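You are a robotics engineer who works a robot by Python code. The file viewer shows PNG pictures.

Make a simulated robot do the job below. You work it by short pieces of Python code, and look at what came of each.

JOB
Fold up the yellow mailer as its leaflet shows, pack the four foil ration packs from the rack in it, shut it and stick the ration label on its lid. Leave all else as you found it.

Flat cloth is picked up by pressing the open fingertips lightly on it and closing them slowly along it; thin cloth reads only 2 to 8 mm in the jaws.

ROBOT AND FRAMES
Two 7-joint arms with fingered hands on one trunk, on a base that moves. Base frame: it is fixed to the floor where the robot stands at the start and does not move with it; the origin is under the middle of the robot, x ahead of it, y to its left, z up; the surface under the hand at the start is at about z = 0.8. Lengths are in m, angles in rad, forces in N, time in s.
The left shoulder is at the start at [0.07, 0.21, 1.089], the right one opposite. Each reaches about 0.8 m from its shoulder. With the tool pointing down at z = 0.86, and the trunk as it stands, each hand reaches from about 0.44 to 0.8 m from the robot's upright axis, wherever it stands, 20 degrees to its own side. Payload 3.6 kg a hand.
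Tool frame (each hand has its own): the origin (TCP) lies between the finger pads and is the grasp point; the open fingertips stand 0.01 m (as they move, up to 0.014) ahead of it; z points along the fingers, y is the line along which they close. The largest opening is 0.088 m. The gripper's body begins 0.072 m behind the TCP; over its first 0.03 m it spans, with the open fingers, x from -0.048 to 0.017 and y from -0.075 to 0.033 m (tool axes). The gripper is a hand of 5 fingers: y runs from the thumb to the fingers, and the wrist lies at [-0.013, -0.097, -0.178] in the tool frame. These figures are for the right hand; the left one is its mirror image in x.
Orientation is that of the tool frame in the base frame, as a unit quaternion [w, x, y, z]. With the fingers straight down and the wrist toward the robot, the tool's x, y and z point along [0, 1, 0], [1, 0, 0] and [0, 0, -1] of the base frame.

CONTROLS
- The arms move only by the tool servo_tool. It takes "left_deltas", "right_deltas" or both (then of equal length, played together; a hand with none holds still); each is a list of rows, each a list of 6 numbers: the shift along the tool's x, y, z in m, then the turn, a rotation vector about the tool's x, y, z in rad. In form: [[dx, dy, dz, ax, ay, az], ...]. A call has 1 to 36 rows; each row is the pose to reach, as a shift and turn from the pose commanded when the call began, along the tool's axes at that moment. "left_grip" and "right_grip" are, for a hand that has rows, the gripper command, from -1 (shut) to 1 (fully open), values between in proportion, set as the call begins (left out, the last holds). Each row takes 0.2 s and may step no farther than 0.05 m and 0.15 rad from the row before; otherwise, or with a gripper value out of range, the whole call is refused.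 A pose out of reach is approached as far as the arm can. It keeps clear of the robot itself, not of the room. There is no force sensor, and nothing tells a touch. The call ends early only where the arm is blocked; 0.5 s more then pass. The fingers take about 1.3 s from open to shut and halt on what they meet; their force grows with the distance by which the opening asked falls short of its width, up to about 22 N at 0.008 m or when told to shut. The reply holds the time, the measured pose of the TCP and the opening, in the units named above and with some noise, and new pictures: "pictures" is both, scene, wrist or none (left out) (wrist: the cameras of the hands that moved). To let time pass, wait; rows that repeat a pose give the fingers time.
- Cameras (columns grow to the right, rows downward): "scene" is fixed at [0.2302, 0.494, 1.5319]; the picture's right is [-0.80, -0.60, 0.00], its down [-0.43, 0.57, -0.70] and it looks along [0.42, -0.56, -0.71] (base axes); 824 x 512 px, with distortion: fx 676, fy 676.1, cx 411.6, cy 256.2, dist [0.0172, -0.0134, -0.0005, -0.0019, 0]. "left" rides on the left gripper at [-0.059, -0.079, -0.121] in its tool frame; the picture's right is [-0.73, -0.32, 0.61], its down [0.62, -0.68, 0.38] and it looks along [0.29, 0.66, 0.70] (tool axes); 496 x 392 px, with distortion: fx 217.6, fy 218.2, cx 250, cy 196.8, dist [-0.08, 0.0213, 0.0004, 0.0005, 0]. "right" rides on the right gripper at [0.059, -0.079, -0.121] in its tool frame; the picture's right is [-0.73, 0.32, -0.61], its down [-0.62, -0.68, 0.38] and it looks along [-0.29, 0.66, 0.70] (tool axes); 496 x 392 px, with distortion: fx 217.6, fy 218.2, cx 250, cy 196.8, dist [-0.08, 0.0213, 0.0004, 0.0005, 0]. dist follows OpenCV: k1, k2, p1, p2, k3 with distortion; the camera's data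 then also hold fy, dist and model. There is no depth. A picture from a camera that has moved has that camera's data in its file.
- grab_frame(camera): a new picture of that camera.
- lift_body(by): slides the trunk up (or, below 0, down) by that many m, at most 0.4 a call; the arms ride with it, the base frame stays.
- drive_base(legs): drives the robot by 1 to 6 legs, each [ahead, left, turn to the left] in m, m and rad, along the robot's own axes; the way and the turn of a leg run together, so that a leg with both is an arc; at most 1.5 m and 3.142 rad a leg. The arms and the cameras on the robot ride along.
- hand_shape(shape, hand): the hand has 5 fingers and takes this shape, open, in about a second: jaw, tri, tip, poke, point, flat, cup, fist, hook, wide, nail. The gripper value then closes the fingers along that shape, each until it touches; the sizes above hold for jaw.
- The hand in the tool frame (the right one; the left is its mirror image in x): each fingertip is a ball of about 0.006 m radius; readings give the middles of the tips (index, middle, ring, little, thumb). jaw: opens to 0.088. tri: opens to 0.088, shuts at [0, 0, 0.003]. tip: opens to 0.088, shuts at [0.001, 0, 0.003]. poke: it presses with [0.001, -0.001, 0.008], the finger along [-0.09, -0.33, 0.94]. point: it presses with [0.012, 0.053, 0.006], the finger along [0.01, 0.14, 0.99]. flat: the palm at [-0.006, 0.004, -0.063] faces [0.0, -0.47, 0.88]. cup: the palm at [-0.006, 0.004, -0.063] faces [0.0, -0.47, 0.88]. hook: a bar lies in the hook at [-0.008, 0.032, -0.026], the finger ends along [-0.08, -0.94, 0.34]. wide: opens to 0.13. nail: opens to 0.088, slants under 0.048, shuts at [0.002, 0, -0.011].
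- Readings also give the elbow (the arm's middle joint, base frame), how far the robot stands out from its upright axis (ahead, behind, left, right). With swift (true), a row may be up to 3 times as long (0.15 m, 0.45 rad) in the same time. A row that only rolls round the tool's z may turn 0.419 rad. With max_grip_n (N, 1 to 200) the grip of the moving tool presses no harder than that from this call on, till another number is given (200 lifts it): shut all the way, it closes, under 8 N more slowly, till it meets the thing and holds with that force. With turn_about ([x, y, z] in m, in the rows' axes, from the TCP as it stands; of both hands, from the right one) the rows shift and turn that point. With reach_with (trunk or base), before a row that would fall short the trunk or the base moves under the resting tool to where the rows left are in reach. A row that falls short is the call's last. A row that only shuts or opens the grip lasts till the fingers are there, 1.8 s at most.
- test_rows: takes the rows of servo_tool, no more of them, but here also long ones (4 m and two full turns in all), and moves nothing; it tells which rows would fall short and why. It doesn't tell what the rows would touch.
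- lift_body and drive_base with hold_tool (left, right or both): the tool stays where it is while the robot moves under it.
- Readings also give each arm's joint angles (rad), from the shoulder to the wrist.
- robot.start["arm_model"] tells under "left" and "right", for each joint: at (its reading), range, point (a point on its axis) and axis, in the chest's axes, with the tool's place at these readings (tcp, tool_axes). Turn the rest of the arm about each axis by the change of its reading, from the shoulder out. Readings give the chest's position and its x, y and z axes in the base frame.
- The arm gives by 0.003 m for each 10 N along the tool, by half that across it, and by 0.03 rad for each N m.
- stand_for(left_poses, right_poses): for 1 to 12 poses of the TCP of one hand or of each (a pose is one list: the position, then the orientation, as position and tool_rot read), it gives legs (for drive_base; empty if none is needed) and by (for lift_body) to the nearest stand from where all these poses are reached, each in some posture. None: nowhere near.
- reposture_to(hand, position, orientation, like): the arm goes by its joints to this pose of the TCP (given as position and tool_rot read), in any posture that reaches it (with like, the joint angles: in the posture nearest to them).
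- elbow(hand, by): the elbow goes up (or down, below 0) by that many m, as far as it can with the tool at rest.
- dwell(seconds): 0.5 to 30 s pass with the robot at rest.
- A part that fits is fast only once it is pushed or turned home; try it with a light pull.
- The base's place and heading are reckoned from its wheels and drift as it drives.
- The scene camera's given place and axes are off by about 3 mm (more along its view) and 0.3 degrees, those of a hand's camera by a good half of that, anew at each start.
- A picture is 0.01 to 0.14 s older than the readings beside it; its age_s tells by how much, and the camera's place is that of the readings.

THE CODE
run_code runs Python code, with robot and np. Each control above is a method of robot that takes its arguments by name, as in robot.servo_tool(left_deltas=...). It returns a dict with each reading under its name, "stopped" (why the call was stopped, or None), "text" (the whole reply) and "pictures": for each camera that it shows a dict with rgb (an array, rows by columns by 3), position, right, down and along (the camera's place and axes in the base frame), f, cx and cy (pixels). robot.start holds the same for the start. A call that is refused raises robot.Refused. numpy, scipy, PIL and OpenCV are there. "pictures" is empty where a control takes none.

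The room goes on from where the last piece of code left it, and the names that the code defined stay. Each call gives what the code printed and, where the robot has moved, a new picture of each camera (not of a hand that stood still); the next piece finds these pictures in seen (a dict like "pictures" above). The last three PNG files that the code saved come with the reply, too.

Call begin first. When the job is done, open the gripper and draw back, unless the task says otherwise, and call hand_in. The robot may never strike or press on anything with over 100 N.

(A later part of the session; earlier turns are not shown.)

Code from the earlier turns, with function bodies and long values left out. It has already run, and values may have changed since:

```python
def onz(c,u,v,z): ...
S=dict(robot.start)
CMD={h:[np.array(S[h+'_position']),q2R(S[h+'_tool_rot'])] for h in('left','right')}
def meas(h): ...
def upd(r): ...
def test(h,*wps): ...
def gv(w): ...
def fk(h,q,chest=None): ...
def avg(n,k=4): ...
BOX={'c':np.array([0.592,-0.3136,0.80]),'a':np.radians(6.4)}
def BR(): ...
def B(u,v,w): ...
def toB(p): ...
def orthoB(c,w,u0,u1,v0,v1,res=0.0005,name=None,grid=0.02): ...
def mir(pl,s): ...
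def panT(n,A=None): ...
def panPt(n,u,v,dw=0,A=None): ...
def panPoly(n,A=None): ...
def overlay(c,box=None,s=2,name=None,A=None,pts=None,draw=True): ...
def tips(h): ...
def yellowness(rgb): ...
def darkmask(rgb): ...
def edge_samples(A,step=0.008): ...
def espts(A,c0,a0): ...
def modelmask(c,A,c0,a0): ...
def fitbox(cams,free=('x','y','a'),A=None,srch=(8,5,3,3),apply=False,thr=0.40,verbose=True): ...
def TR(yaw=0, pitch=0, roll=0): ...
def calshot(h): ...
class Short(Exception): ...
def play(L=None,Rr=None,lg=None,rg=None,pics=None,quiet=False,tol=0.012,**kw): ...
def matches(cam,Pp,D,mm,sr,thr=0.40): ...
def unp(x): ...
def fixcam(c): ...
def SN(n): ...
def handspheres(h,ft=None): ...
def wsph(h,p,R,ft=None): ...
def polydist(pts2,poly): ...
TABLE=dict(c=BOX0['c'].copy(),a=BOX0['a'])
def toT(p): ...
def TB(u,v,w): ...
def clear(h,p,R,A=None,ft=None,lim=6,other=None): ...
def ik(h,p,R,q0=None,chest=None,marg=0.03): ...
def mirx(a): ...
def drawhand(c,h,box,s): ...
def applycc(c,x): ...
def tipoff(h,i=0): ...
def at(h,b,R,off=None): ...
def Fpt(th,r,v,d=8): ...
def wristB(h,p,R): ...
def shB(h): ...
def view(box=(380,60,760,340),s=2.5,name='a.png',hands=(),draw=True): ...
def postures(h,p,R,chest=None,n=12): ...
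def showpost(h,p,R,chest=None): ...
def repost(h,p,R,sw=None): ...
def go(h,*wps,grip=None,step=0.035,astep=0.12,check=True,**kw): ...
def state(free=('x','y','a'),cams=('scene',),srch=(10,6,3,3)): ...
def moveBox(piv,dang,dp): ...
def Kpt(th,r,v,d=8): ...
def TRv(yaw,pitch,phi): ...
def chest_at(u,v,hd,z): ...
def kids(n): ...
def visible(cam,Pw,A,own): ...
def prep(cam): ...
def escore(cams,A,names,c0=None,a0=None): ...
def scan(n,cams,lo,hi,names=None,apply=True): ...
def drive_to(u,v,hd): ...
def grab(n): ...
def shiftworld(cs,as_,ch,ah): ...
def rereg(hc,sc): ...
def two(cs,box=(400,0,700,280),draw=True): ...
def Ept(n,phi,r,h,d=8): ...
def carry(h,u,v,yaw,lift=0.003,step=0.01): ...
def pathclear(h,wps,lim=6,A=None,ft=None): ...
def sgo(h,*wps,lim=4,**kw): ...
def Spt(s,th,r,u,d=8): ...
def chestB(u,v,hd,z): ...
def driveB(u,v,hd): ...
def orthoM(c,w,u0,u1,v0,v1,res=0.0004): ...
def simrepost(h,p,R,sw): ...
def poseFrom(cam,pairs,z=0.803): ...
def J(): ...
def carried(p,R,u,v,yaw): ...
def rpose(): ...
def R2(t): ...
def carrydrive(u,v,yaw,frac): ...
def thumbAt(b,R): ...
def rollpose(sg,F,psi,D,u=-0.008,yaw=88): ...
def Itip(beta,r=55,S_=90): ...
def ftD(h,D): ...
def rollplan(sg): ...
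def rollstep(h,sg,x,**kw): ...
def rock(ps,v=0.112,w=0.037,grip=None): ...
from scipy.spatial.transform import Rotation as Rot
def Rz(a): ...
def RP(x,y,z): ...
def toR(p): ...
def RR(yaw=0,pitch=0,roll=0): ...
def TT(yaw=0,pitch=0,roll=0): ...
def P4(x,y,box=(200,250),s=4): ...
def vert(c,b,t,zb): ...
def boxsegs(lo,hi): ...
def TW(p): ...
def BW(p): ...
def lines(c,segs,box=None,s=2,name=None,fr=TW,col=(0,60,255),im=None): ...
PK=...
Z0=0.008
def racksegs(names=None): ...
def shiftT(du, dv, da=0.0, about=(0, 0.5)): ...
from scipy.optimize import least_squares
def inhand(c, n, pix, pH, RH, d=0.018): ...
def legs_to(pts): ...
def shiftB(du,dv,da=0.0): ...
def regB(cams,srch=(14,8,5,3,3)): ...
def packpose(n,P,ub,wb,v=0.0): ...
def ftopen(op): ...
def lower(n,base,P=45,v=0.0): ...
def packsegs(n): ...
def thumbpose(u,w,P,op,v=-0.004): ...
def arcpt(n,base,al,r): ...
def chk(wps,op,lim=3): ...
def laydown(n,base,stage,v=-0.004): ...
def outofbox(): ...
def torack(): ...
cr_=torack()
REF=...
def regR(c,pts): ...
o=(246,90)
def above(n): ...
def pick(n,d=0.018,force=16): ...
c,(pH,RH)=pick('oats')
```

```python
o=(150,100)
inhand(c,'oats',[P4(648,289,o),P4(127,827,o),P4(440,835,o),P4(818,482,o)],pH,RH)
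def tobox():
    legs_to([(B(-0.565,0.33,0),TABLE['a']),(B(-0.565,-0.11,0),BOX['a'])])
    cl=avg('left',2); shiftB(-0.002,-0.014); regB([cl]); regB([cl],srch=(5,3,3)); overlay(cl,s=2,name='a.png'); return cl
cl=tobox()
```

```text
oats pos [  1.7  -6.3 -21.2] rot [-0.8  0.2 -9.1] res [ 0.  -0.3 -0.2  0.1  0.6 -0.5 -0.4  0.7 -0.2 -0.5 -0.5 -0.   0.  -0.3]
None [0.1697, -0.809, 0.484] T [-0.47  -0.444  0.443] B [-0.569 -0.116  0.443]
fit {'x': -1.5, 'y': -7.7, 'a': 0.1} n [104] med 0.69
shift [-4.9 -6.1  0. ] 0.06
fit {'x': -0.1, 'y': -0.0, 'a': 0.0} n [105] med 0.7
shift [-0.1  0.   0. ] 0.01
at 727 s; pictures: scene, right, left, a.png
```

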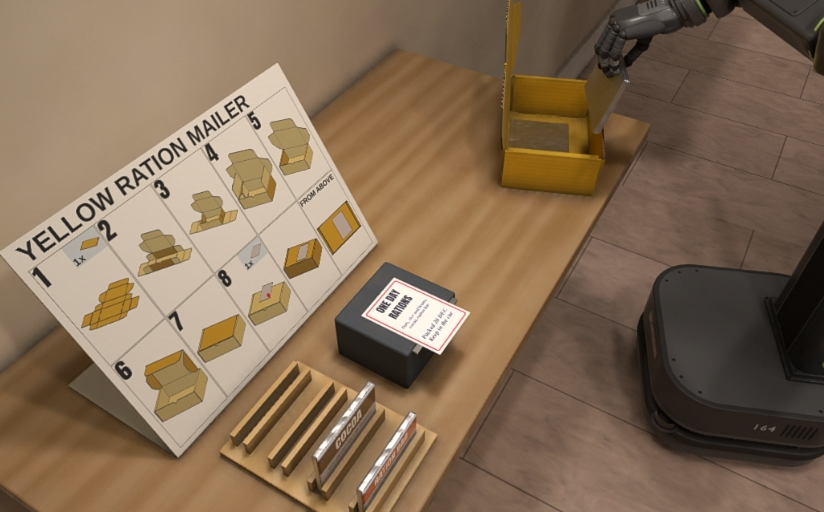

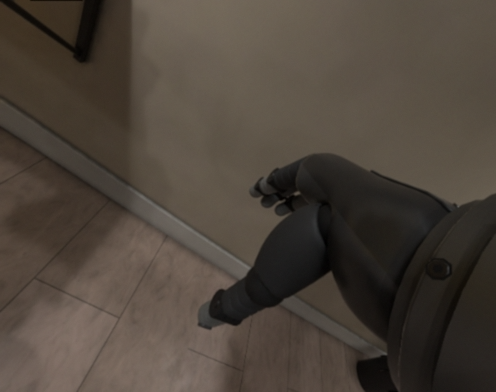

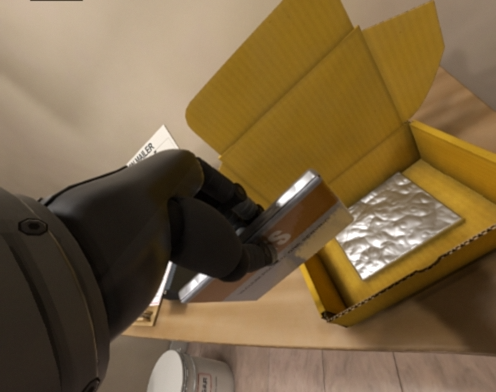

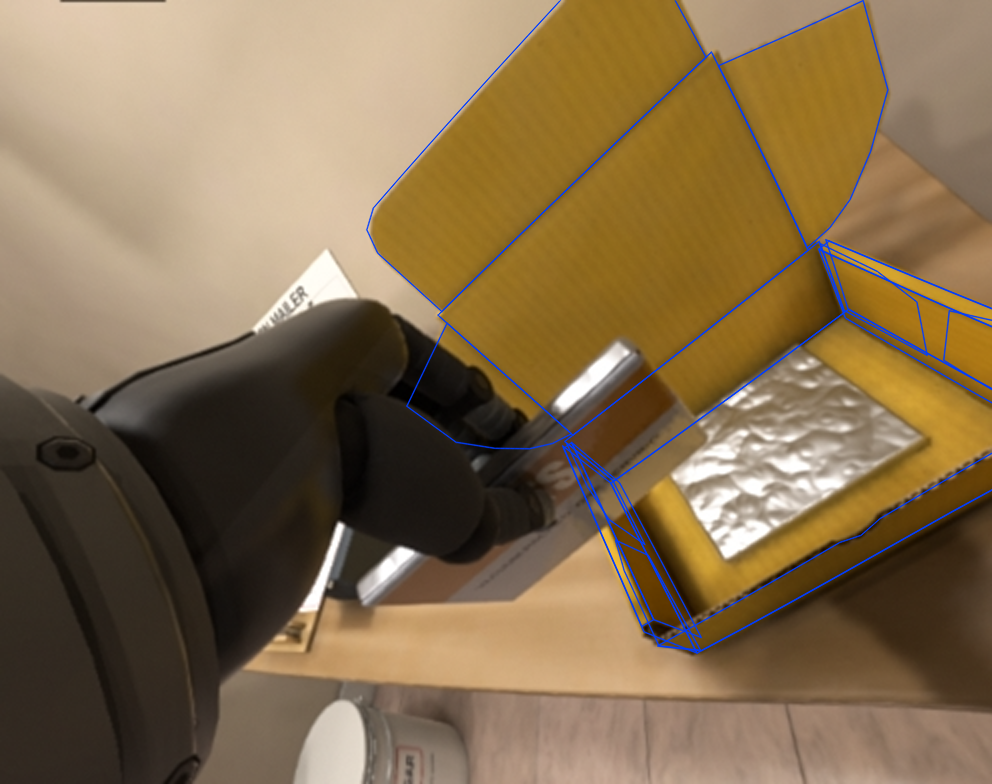

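```python
P2=lambda x,y:P4(x,y,(0,0),2)
inhand(cl,'oats',[P2(641,357),P2(365,606),P2(513,602),P2(706,433)],*meas('left'))
print([toB(onz(cl,*P2(x,y),0.8115)).round(4) for x,y in [(800,343),(927,436),(727,560)]], S['left_opening'],S['left_fingertips'])
```

```text
oats pos [  1.1  -8.8 -20.3] rot [-5.7  0.7 -5.9] res [-0.3 -1.3  0.3  1.1  0.4 -2.  -0.3  2.4 -0.3 -0.9 -0.3 -0.2  0.  -0.2]
[array([ 0.0683, -0.0717,  0.0115]), array([-0.0381, -0.0708,  0.0115]), array([-0.0379,  0.0664,  0.0115])] 0.0008 [[-0.0068, 0.0061, 0.004], [0.0091, 0.0052, 0.0033], [0.0226, 0.0034, -0.0006], [0.0356, 0.001, -0.0105], [0.0001, -0.0121, 0.0034]]
at 727 s; pictures: none, as the robot has not moved
```

```python
PK['oats']['Rh']=Rot.from_rotvec(np.radians([-3,0.5,-6.5])).as_matrix(); PK['oats']['ph']=np.array([0.0014,-0.007,-0.0205])
def lower(n,base,P=45,v=-0.002):
    w1=packpose(n,15,0.01,0.125,v); w2=packpose(n,30,0.04,0.08,v); w3=packpose(n,P-5,0.054,base+0.025,v); w4=packpose(n,P,0.061,base+0.0048,v)
    sgo('left',w1,w2,w3,step=0.02,astep=0.08,quiet=True); go('left',w4,step=0.008,astep=0.05); J()
    upd(robot.dwell(seconds=0.5)); c=grab('left'); im=overlay(c,s=2); lines(c,packsegs(n),s=2,fr=lambda p:p,im=im,col=(255,0,0),name='a.png')
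lower('oats',0.0115)
```

```text
left B [11.8 -5.5 71.4] errB [-0.8 -1.2 -1.4] deg [-0.2 -0.2 -0.3] op 0.0016 t 734.2
qL [0.878, 0.588, -1.672, 1.655, -0.632, -1.119, 1.85] qR [1.314, 1.895, -2.513, 2.347, -0.565, -0.901, 2.105]
at 735 s; pictures: scene, left, a.png
```

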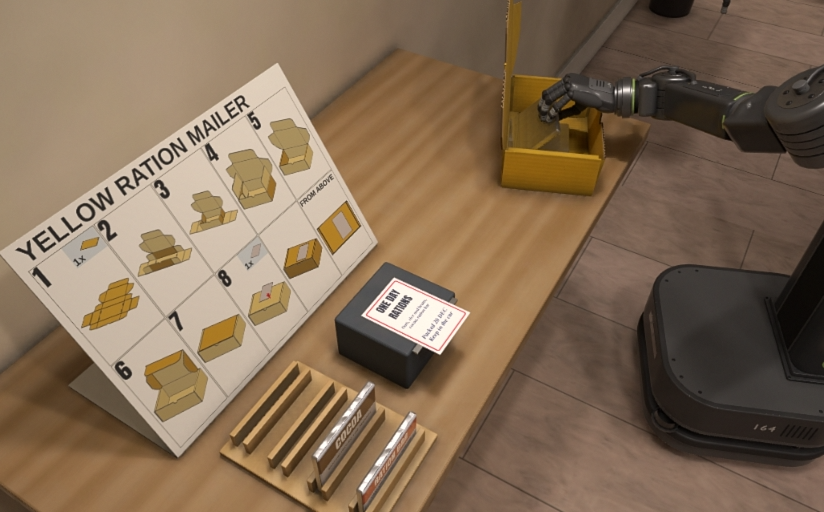

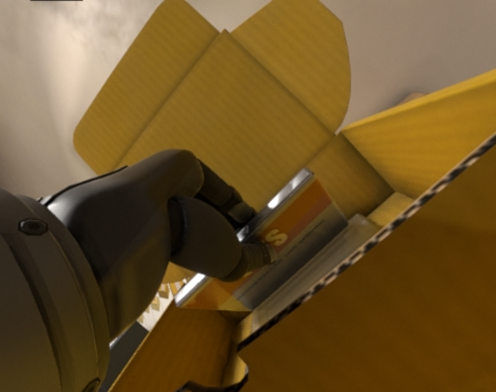

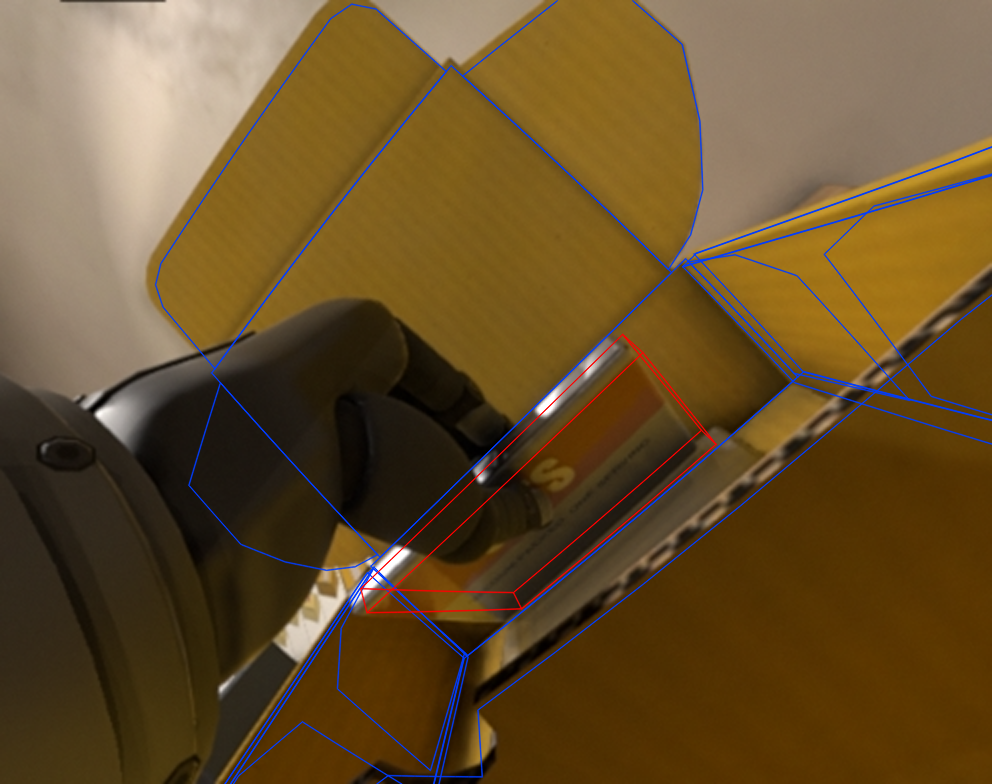

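```python
def laydown(n,base,ops,Ps,v=-0.006):
    H=PK[n]['H']
    W1=[thumbpose(*arcpt(n,base,49,H-0.018),Ps[0],0.024,v)]
    W2=[thumbpose(*arcpt(n,base,57,H-0.013),Ps[1],ops[0],v)]
    W3=[thumbpose(*arcpt(n,base,65,H-0.008),Ps[2],ops[1],v)]
    W4=[thumbpose(0.066-H-0.001,base+0.016,Ps[3]+2,ops[1],v),thumbpose(0.066-H-0.006,base+0.011,Ps[3],ops[1],v),thumbpose(0.066-H-0.013,base+0.010,Ps[3],ops[1],v)]
    for w,op in((W1,0.024),(W2,ops[0]),(W3,ops[1]),(W4,ops[1])):
        for p,R in w:
            o=clear('left',p,R,ft=ftopen(op),lim=4)
            if o: print('NOT CLEAR',o,toB(p)); raise Short()
    go('left',*W1,grip=gv(0.024),step=0.004,astep=0.03,quiet=True); upd(robot.dwell(seconds=0.5))
    go('left',*W2,grip=gv(ops[0]),step=0.005,astep=0.04,quiet=True)
    go('left',*W3,grip=gv(ops[1]),step=0.005,astep=0.04,quiet=True)
    go('left',*W4,step=0.004,astep=0.04)
laydown('oats',0.0115,(0.04,0.055),(42,33,24,16))
```

```text
left B [-10.6  -6.7  32.7] errB [-0.6 -1.8  0.2] deg [-0.1 -0.   0. ] op 0.0541 t 745.3
at 745 s; pictures: scene, left
```

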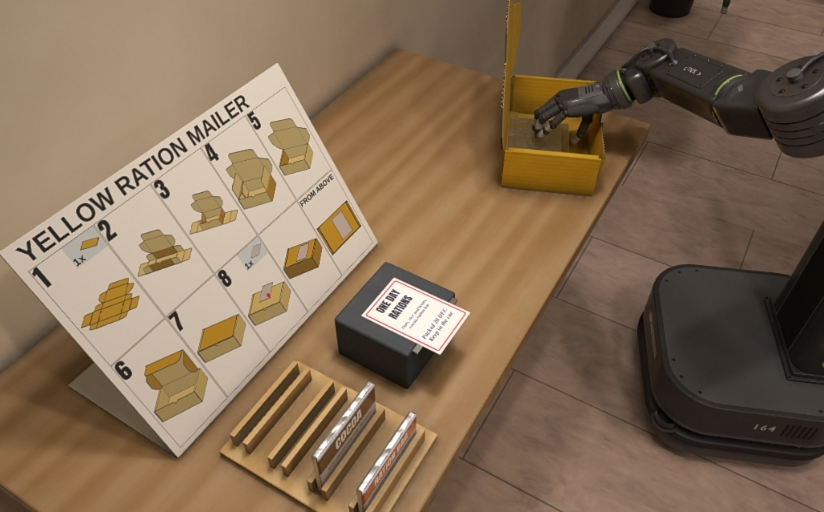

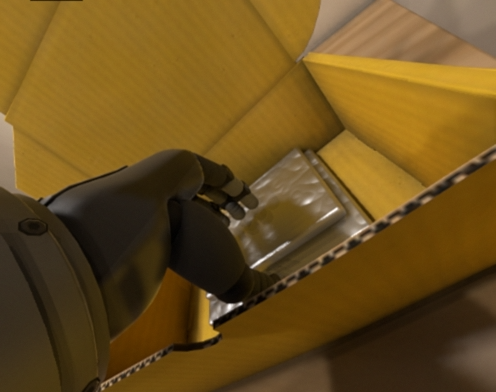

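```python
def outofbox():
    p,R=CMD['left']; b=toB(p)
    go('left',(B(b[0],b[1],b[2]+0.014),R),(B(b[0],b[1],b[2]+0.04),TR(2,12,0)),(B(b[0]-0.005,b[1],0.12),TR(2,10,0)),step=0.015,quiet=True)
    go('left',(B(-0.065,0.07,0.215),TR(0,12,0)),grip=gv(0.036),quiet=True); upd(robot.dwell(seconds=0.5))
    cl=avg('left',2); fitbox([cl],apply=True); overlay(cl,s=2,name='b.png',draw=False); return cl
cl=outofbox()
cr_=torack(); shiftT(-0.003,0.014); lines(cr_,racksegs(['cocoa','bar']),box=(246,90,496,392),s=4,name='a.png');
```

```text
fit {'x': 0.1, 'y': 0.5, 'a': -0.2} n [137] med 0.64
None [-0.0042, -0.0186, 0.125] T [-0.559  0.38   0.444] B [-0.35   0.681  0.444]
at 762 s; pictures: scene, right, left, b.png, a.png
```

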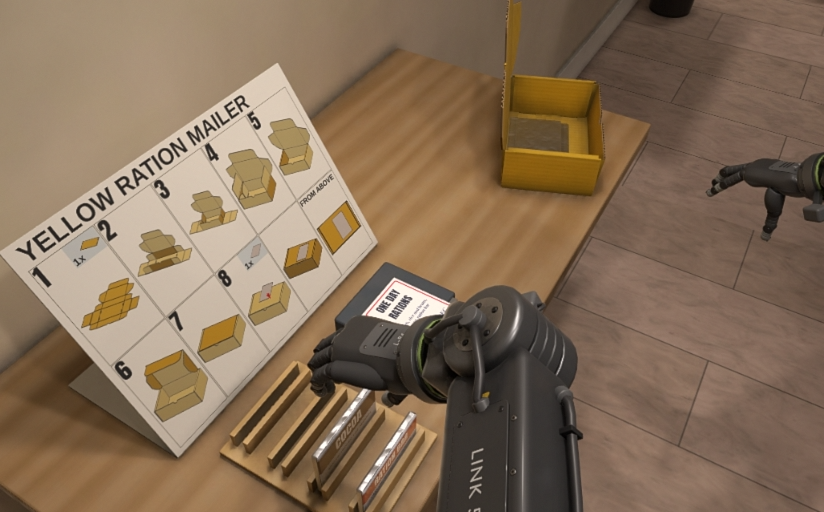

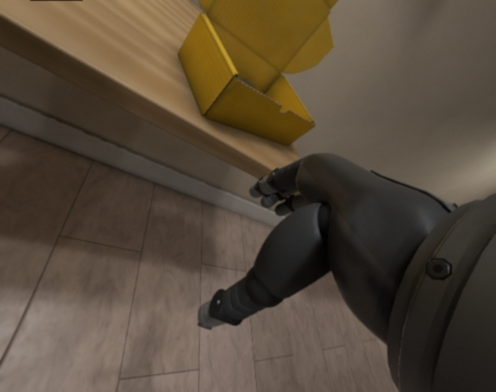

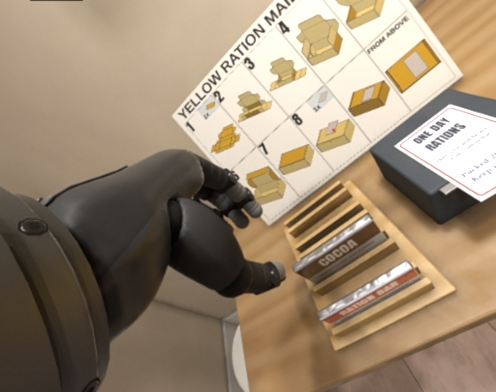

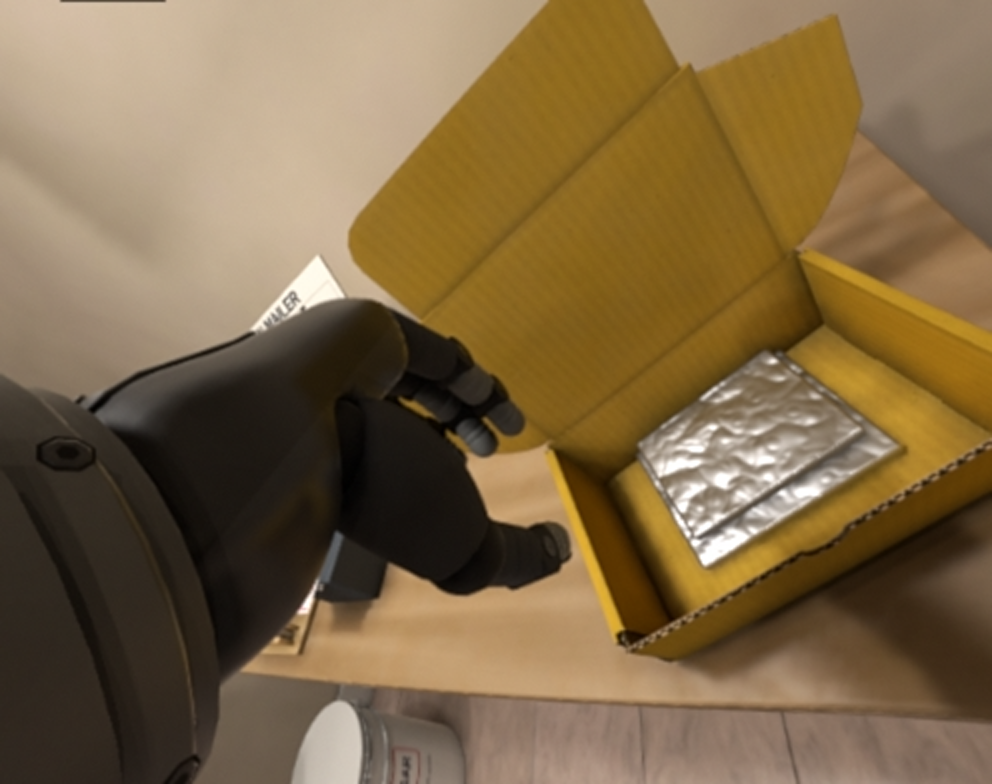

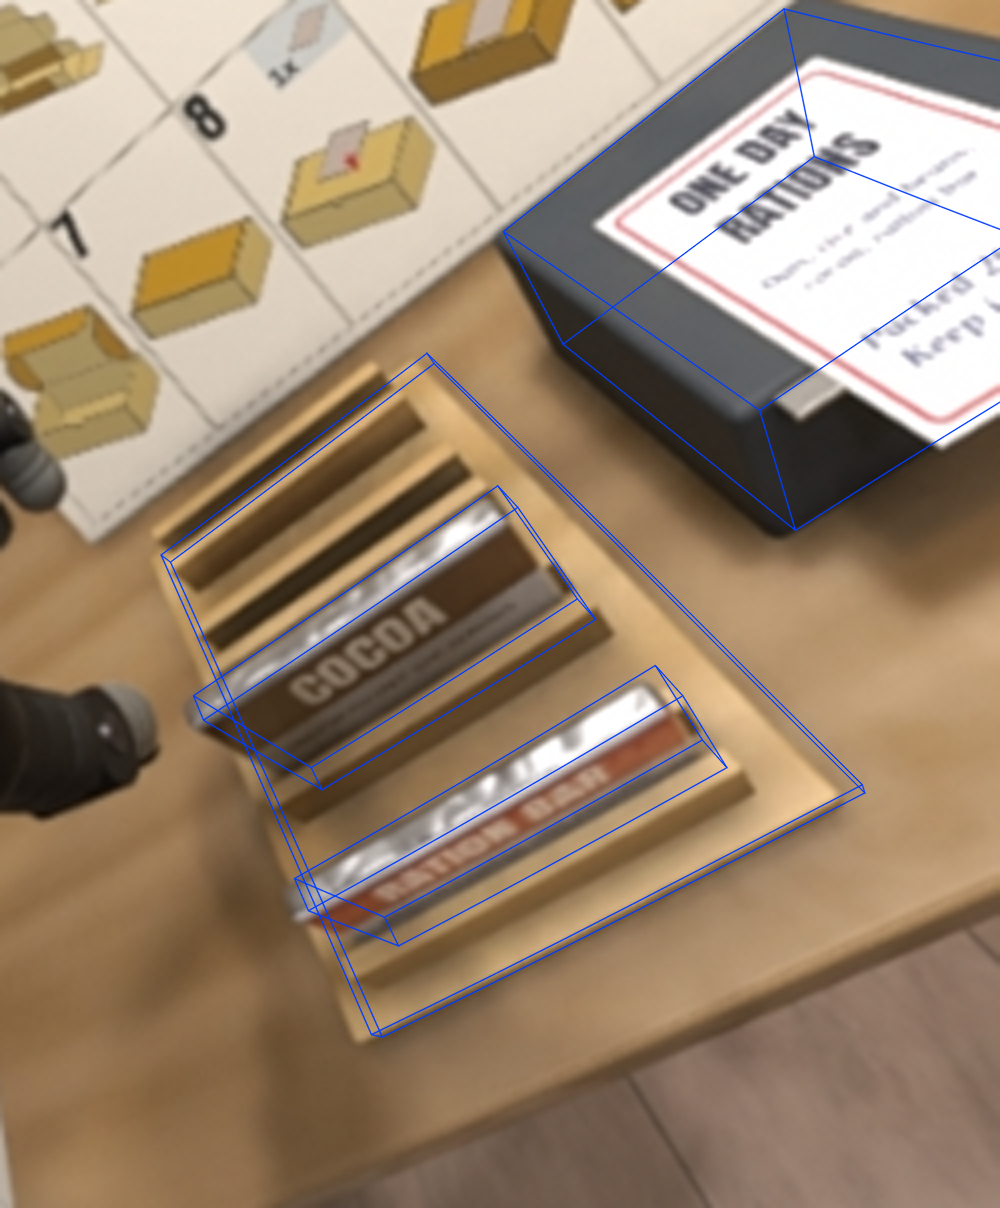

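```python
o=(246,90)
regR(cr_,{'plFR':P4(842,796,o),'plFL':P4(358,1040,o),'labBL':P4(594,224,o),'labBR':P4(816,57,o),'labFL':P4(941,447,o)})
above('cocoa'); import shutil; shutil.copy('a.png','b.png')
c,(pH,RH)=pick('cocoa')
```

```text
regR [0.9 4.6] 0.11 [ 0.4 -0.   0.1 -0.6 -0.9  0.6  1.  -1.  -0.6  1. ]
op 0.0031 0.0166
left B [178.2 658.9 220.7] errB [0.7 0.  0.7] deg [-0.1  0.4  0.1] op 0.0023 t 776.1
0.0026 [[-0.0042, 0.0072, 0.0038], [0.0107, 0.0063, 0.0022], [0.023, 0.0041, -0.0007], [0.0355, 0.0024, -0.01], [0.0006, -0.0096, 0.0011]]
at 777 s; pictures: scene, left, b.png, a.png
```

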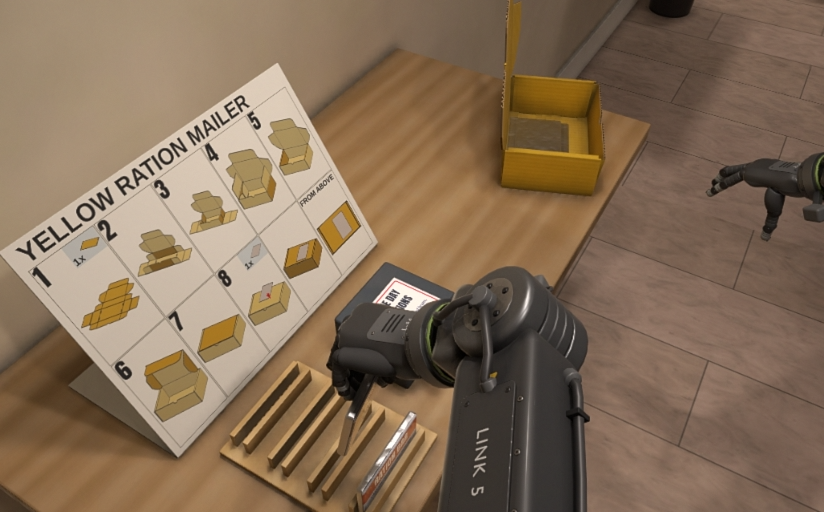

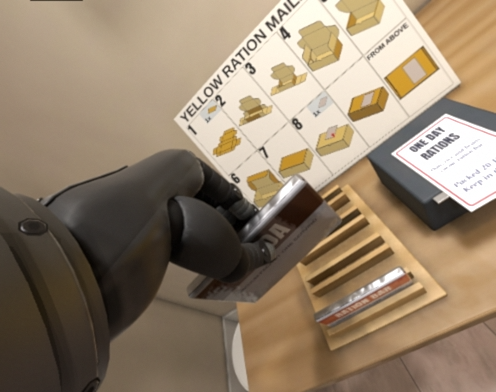

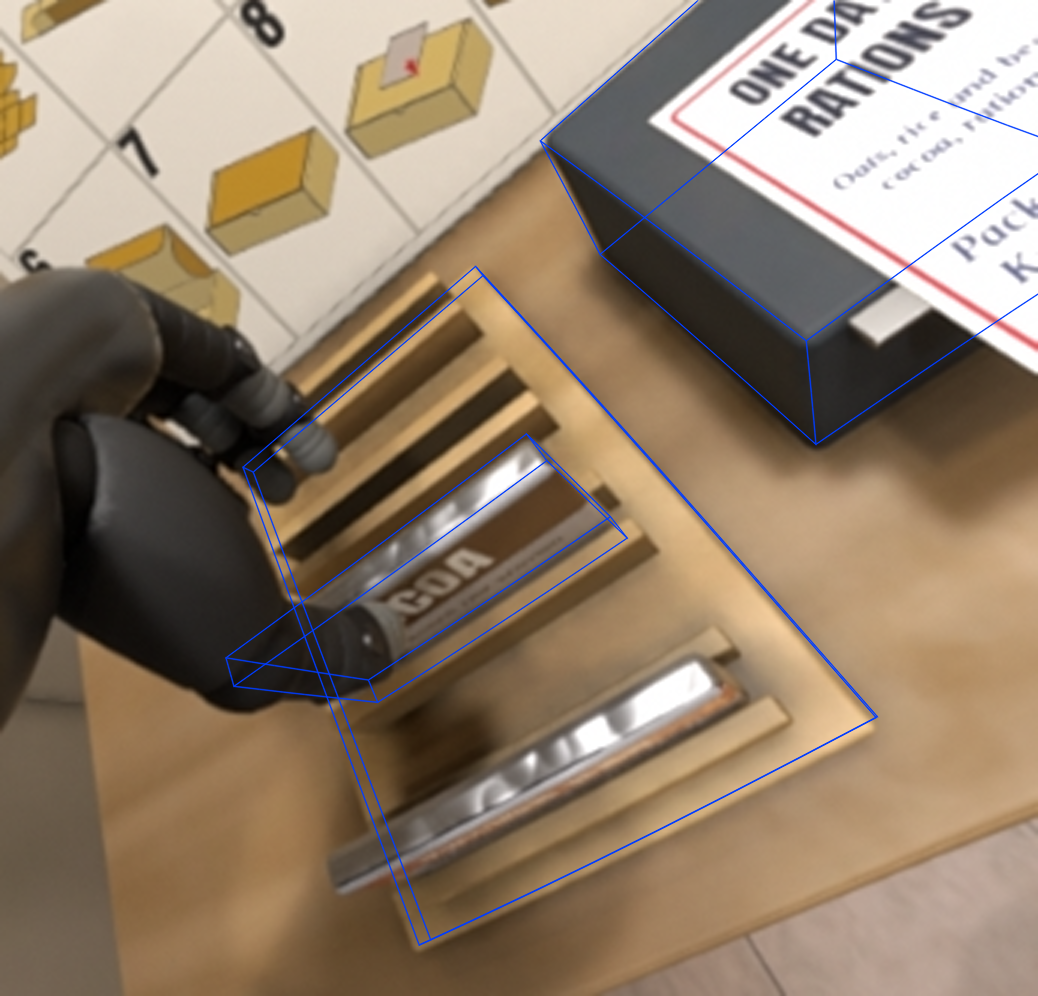

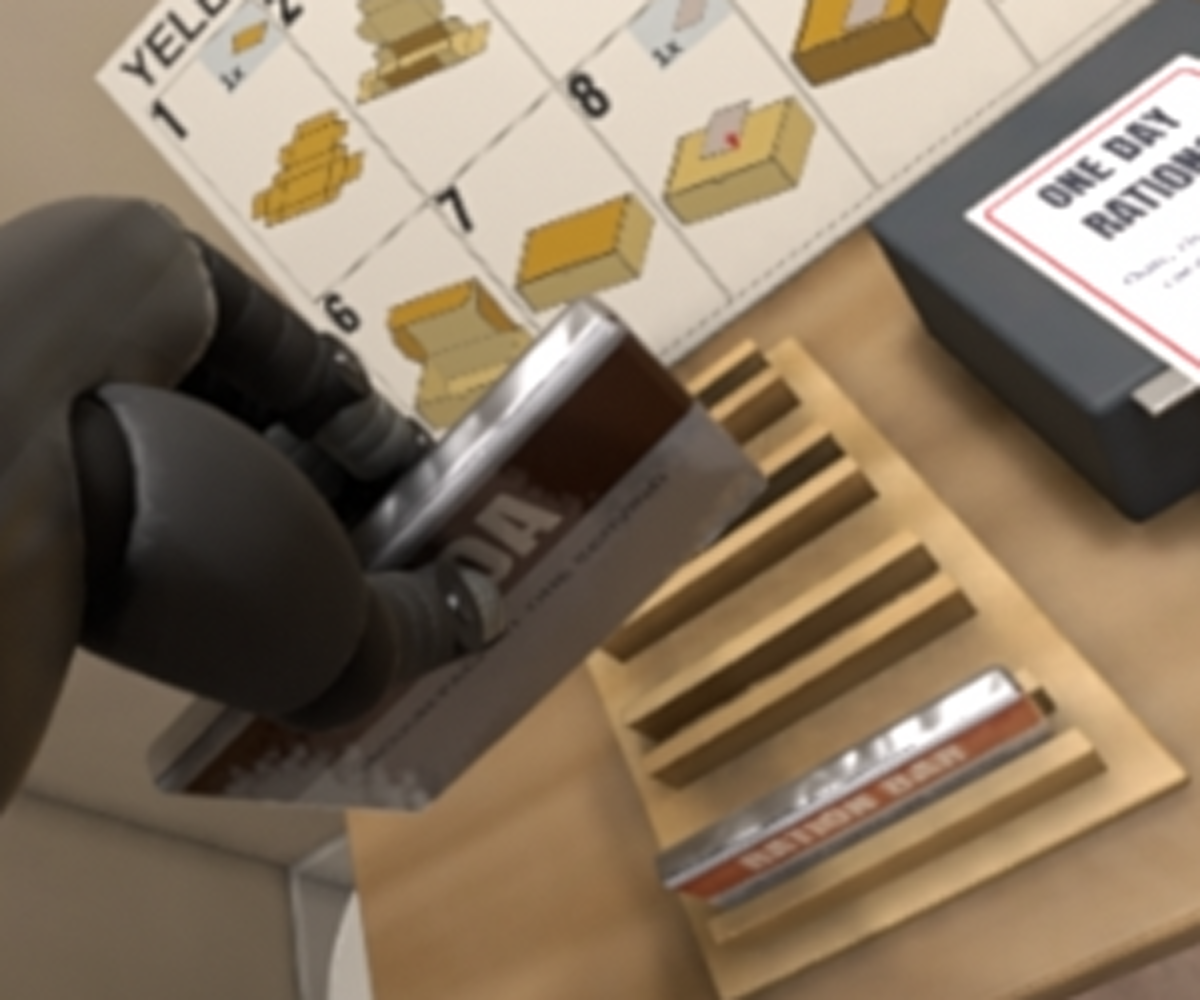

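```python
o=(150,100)
inhand(c,'cocoa',[P4(625,325,o),P4(157,790,o),P4(422,812,o),P4(768,484,o)],pH,RH)
cl=tobox()
```

```text
cocoa pos [  1.3  -5.  -20.9] rot [-0.9  1.6 -9.2] res [-0.2 -0.5  0.4  0.4 -0.3 -0.6  0.1  0.8 -0.3 -0.3 -0.4 -0.   0.1 -0.3]
None [0.1732, -0.8087, 0.479] T [-0.466 -0.441  0.445] B [-0.565 -0.118  0.445]
fit {'x': -2.8, 'y': -1.9, 'a': 0.2} n [114] med 0.75
shift [-3.3 -0.4  0. ] 0.23
fit {'x': -0.1, 'y': -0.0, 'a': 0.0} n [116] med 0.74
shift [-0.1  0.   0. ] 0.01
at 788 s; pictures: scene, right, left, a.png
```

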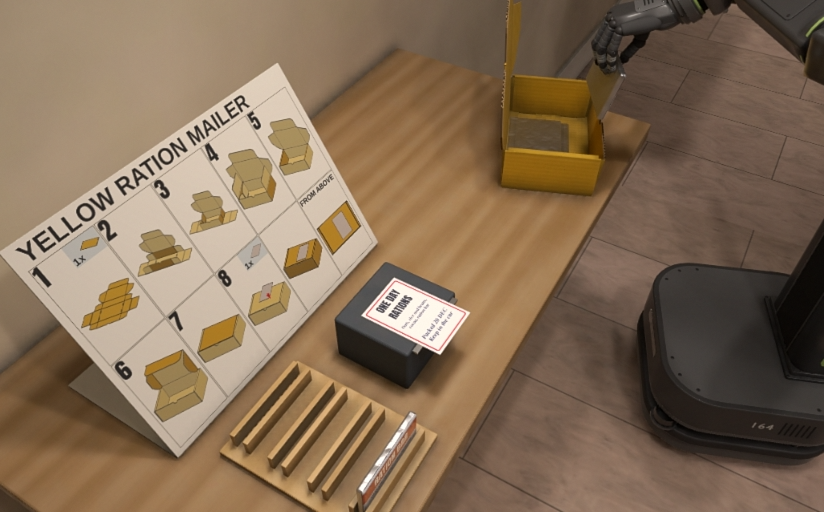

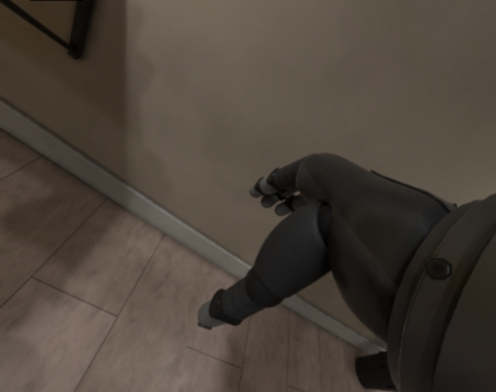

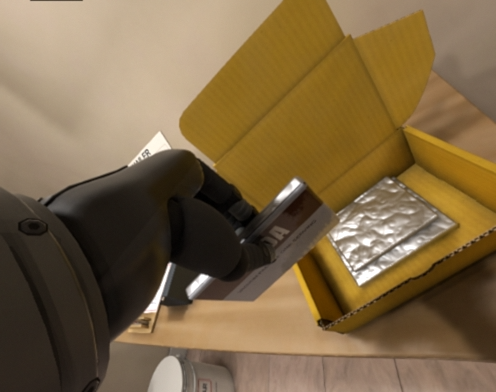

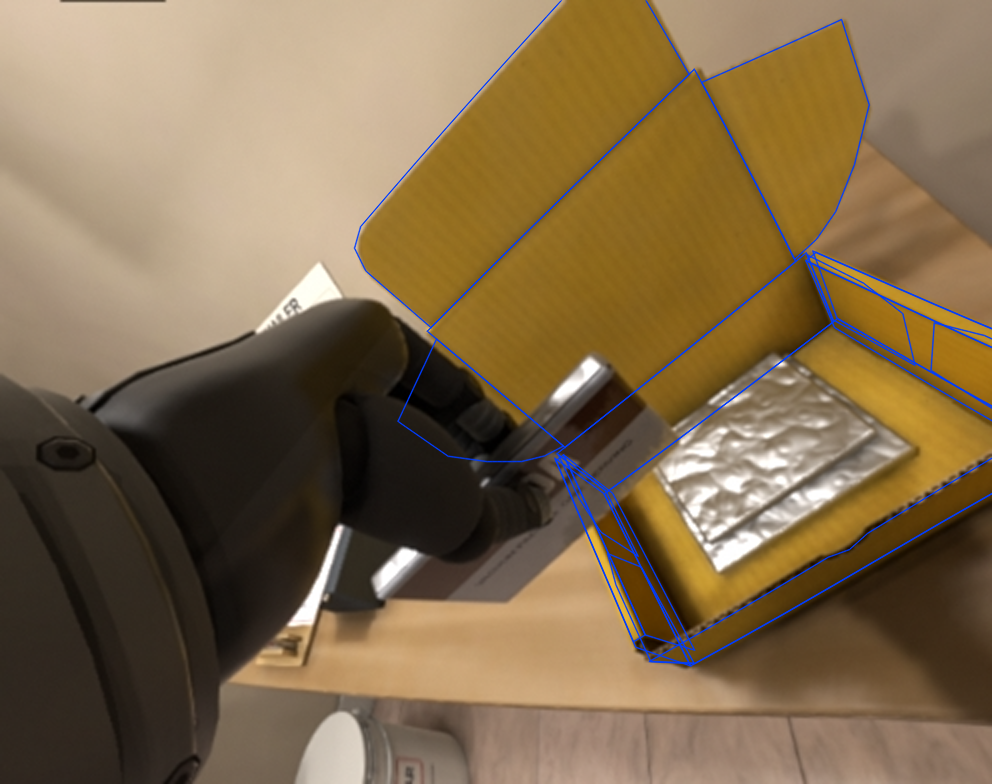

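```python
inhand(cl,'cocoa',[P2(612,368),P2(379,597),P2(506,602),P2(677,436)],*meas('left'))
lower('cocoa',0.020)
```

```text
cocoa pos [  3.7  -6.  -18.8] rot [-3.9  2.  -9.4] res [-0.2 -1.1  0.3  0.9  0.1 -1.5 -0.1  1.8  0.1 -0.5 -0.1 -0.1  0.1 -0.3]
left B [22.2 -7.7 69.8] errB [ 0.8 -0.5 -0.2] deg [-0.3 -0.  -0.1] op 0.0023 t 794.6
qL [0.77, 0.623, -1.496, 1.644, -0.661, -0.969, 1.74] qR [1.311, 1.901, -2.506, 2.351, -0.562, -0.897, 2.1]
at 796 s; pictures: scene, left, a.png
```

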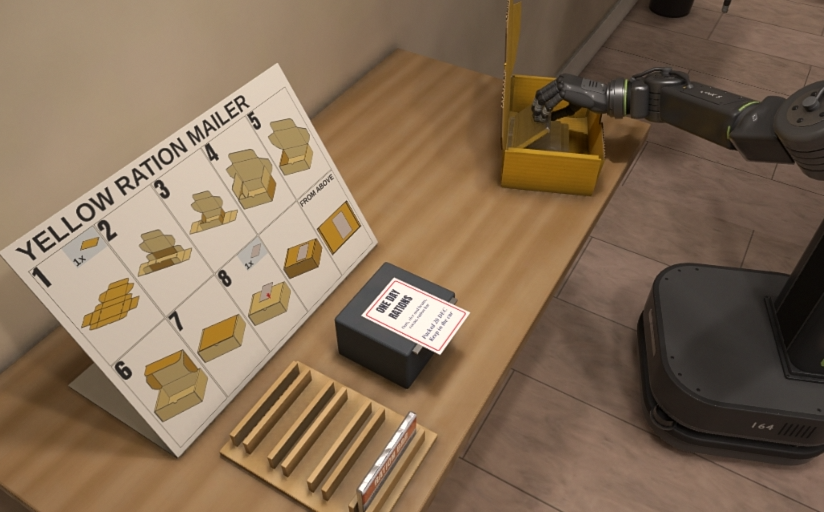

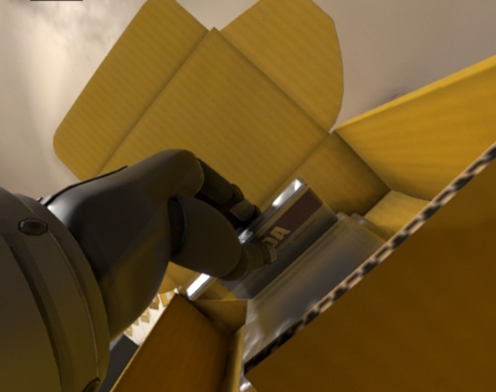

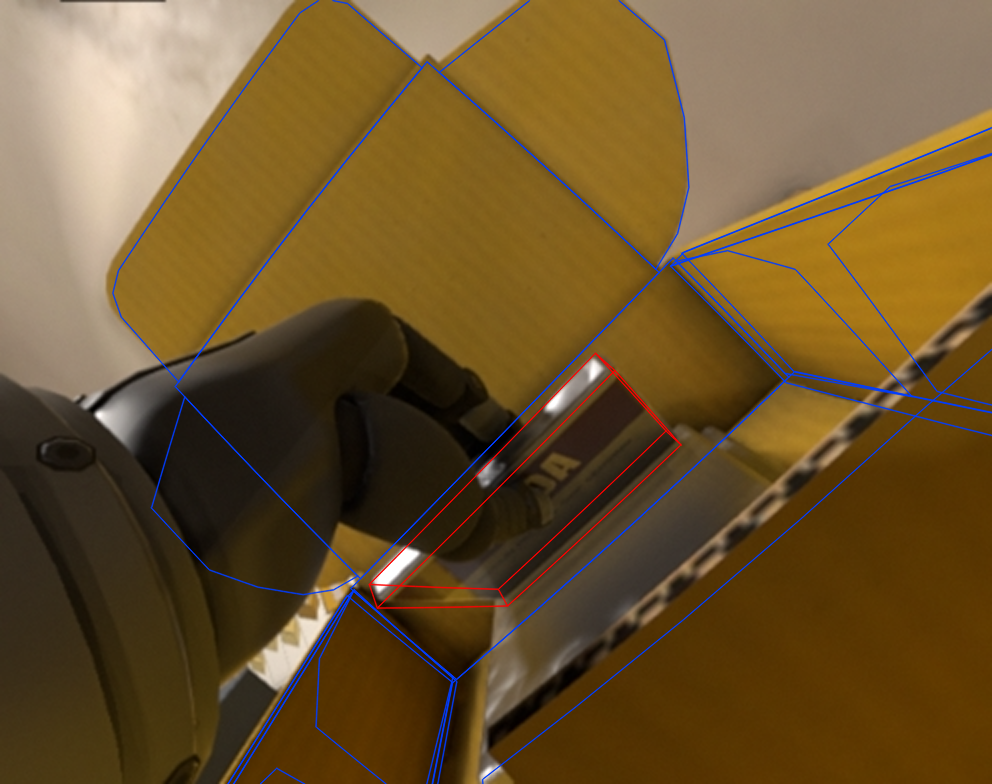

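```python
laydown('cocoa',0.020,(0.032,0.04),(43,37,31,25))
cl=outofbox()
```

```text
left B [-1.5 -5.1 41.8] errB [ 1.4  0.1 -1.3] deg [ 0.  -0.   0.1] op 0.0393 t 804.9
fit {'x': 1.6, 'y': 0.0, 'a': -0.1} n [135] med 0.8
at 809 s; pictures: scene, left, b.png
```

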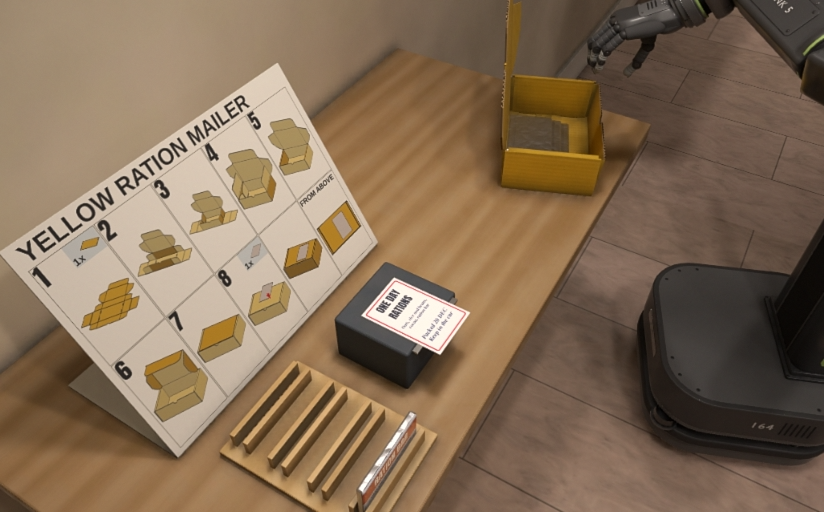

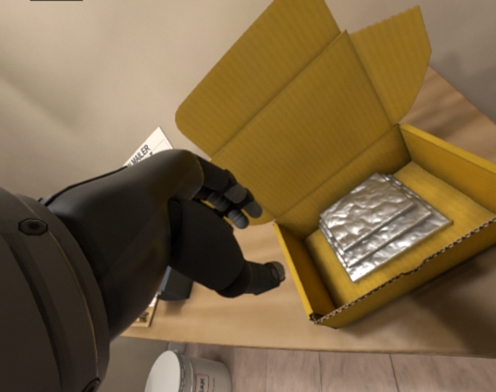

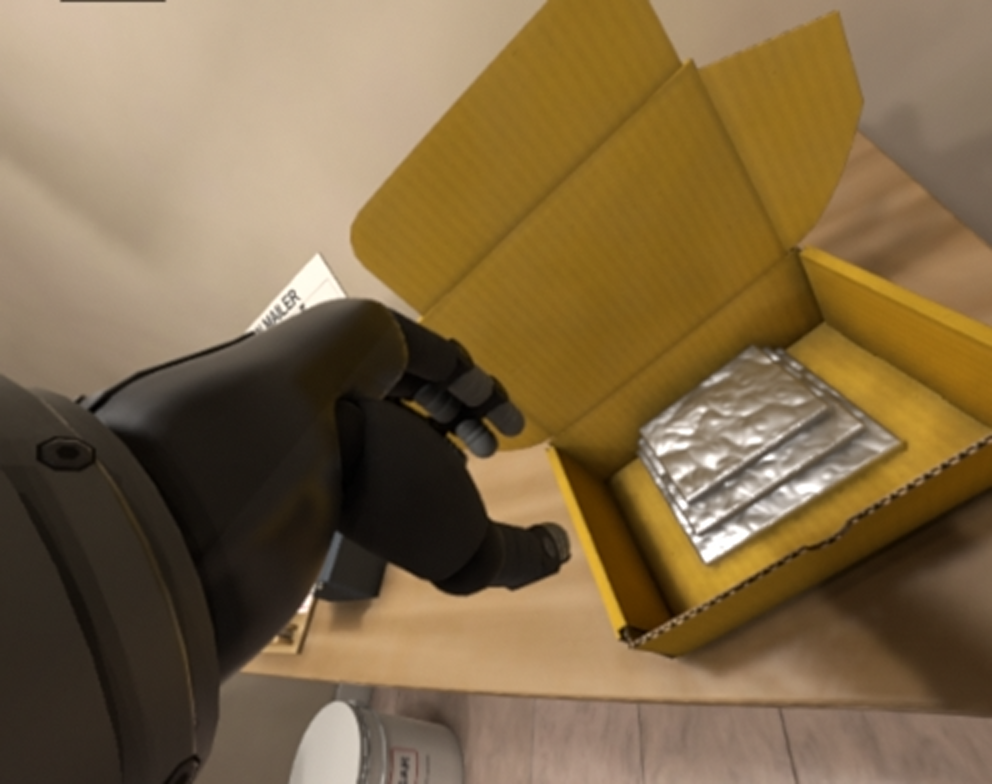

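```python
cr_=torack(); shiftT(-0.002,0.015); lines(cr_,racksegs(['bar']),box=(246,90,496,392),s=4,name='a.png');
```

```text
None [0.0014, -0.0344, 0.135] T [-0.555  0.364  0.444] B [-0.355  0.664  0.444]
at 821 s; pictures: scene, right, left, a.png
```

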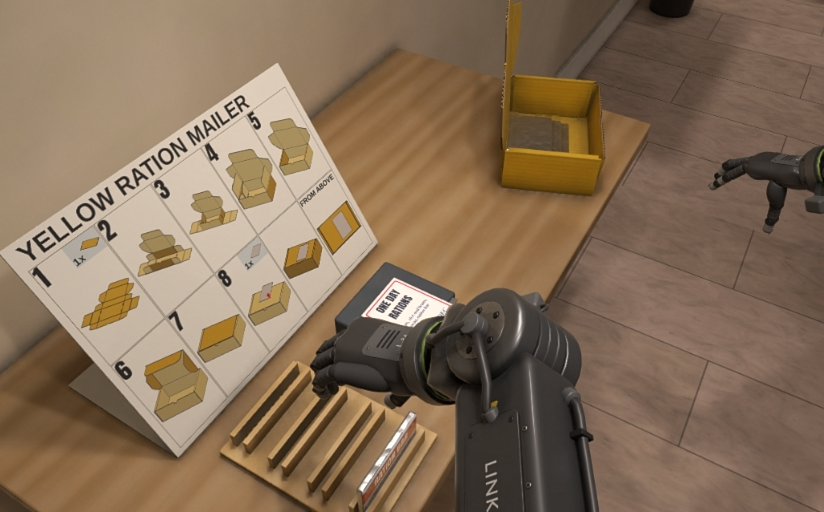

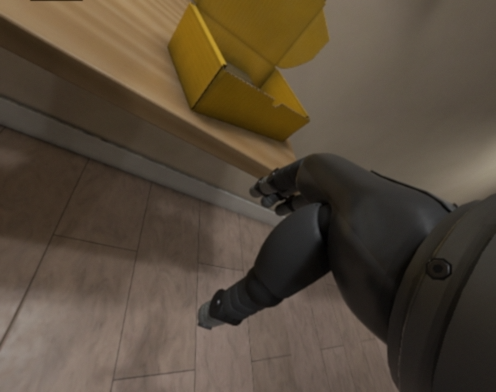

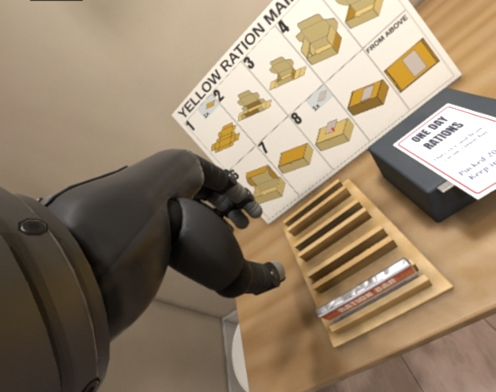

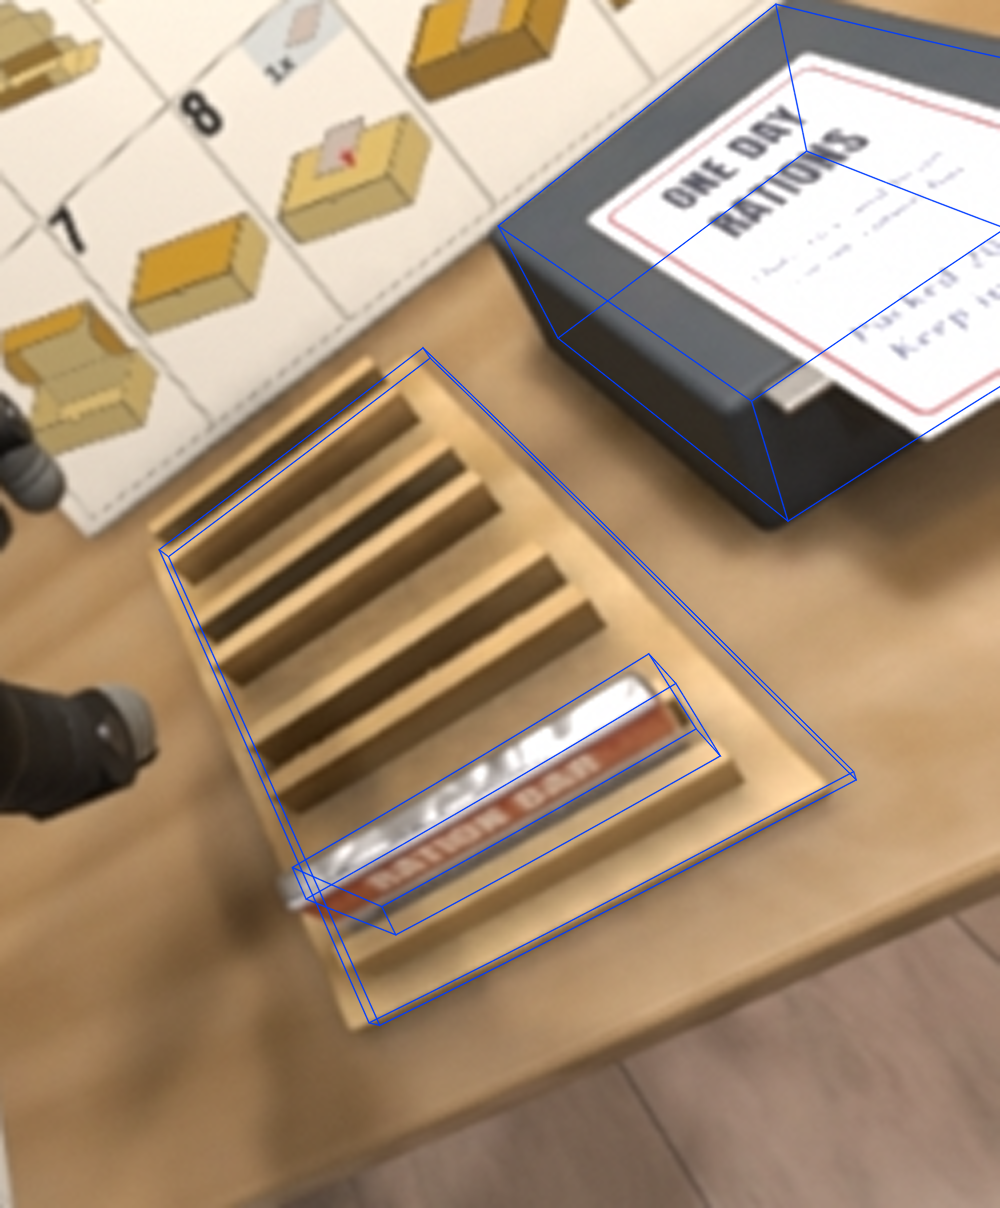

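```python
o=(246,90)
regR(cr_,{'plFR':P4(830,785,o),'plFL':P4(351,1028,o),'labBL':P4(588,219,o),'labBR':P4(806,53,o),'labFL':P4(928,438,o)})
above('bar'); shutil.copy('a.png','b.png')
c,(pH,RH)=pick('bar',d=0.016)
```

```text
regR [1.1 5.3] -0.09 [ 0.5 -0.   0.1 -1.  -0.6  0.8  0.7 -1.1 -0.6  1.3]
op 0.0022 0.0172
left B [175.2 641.1 219.7] errB [ 1.1 -1.8 -0.3] deg [-0.   0.3  0. ] op 0.0008 t 834.9
0.0008 [[-0.0049, 0.0058, 0.004], [0.0096, 0.0044, 0.0045], [0.0241, 0.0005, 0.0003], [0.035, 0.0043, -0.0108], [-0.0011, -0.0117, 0.0017]]
at 836 s; pictures: scene, left, b.png, a.png
```

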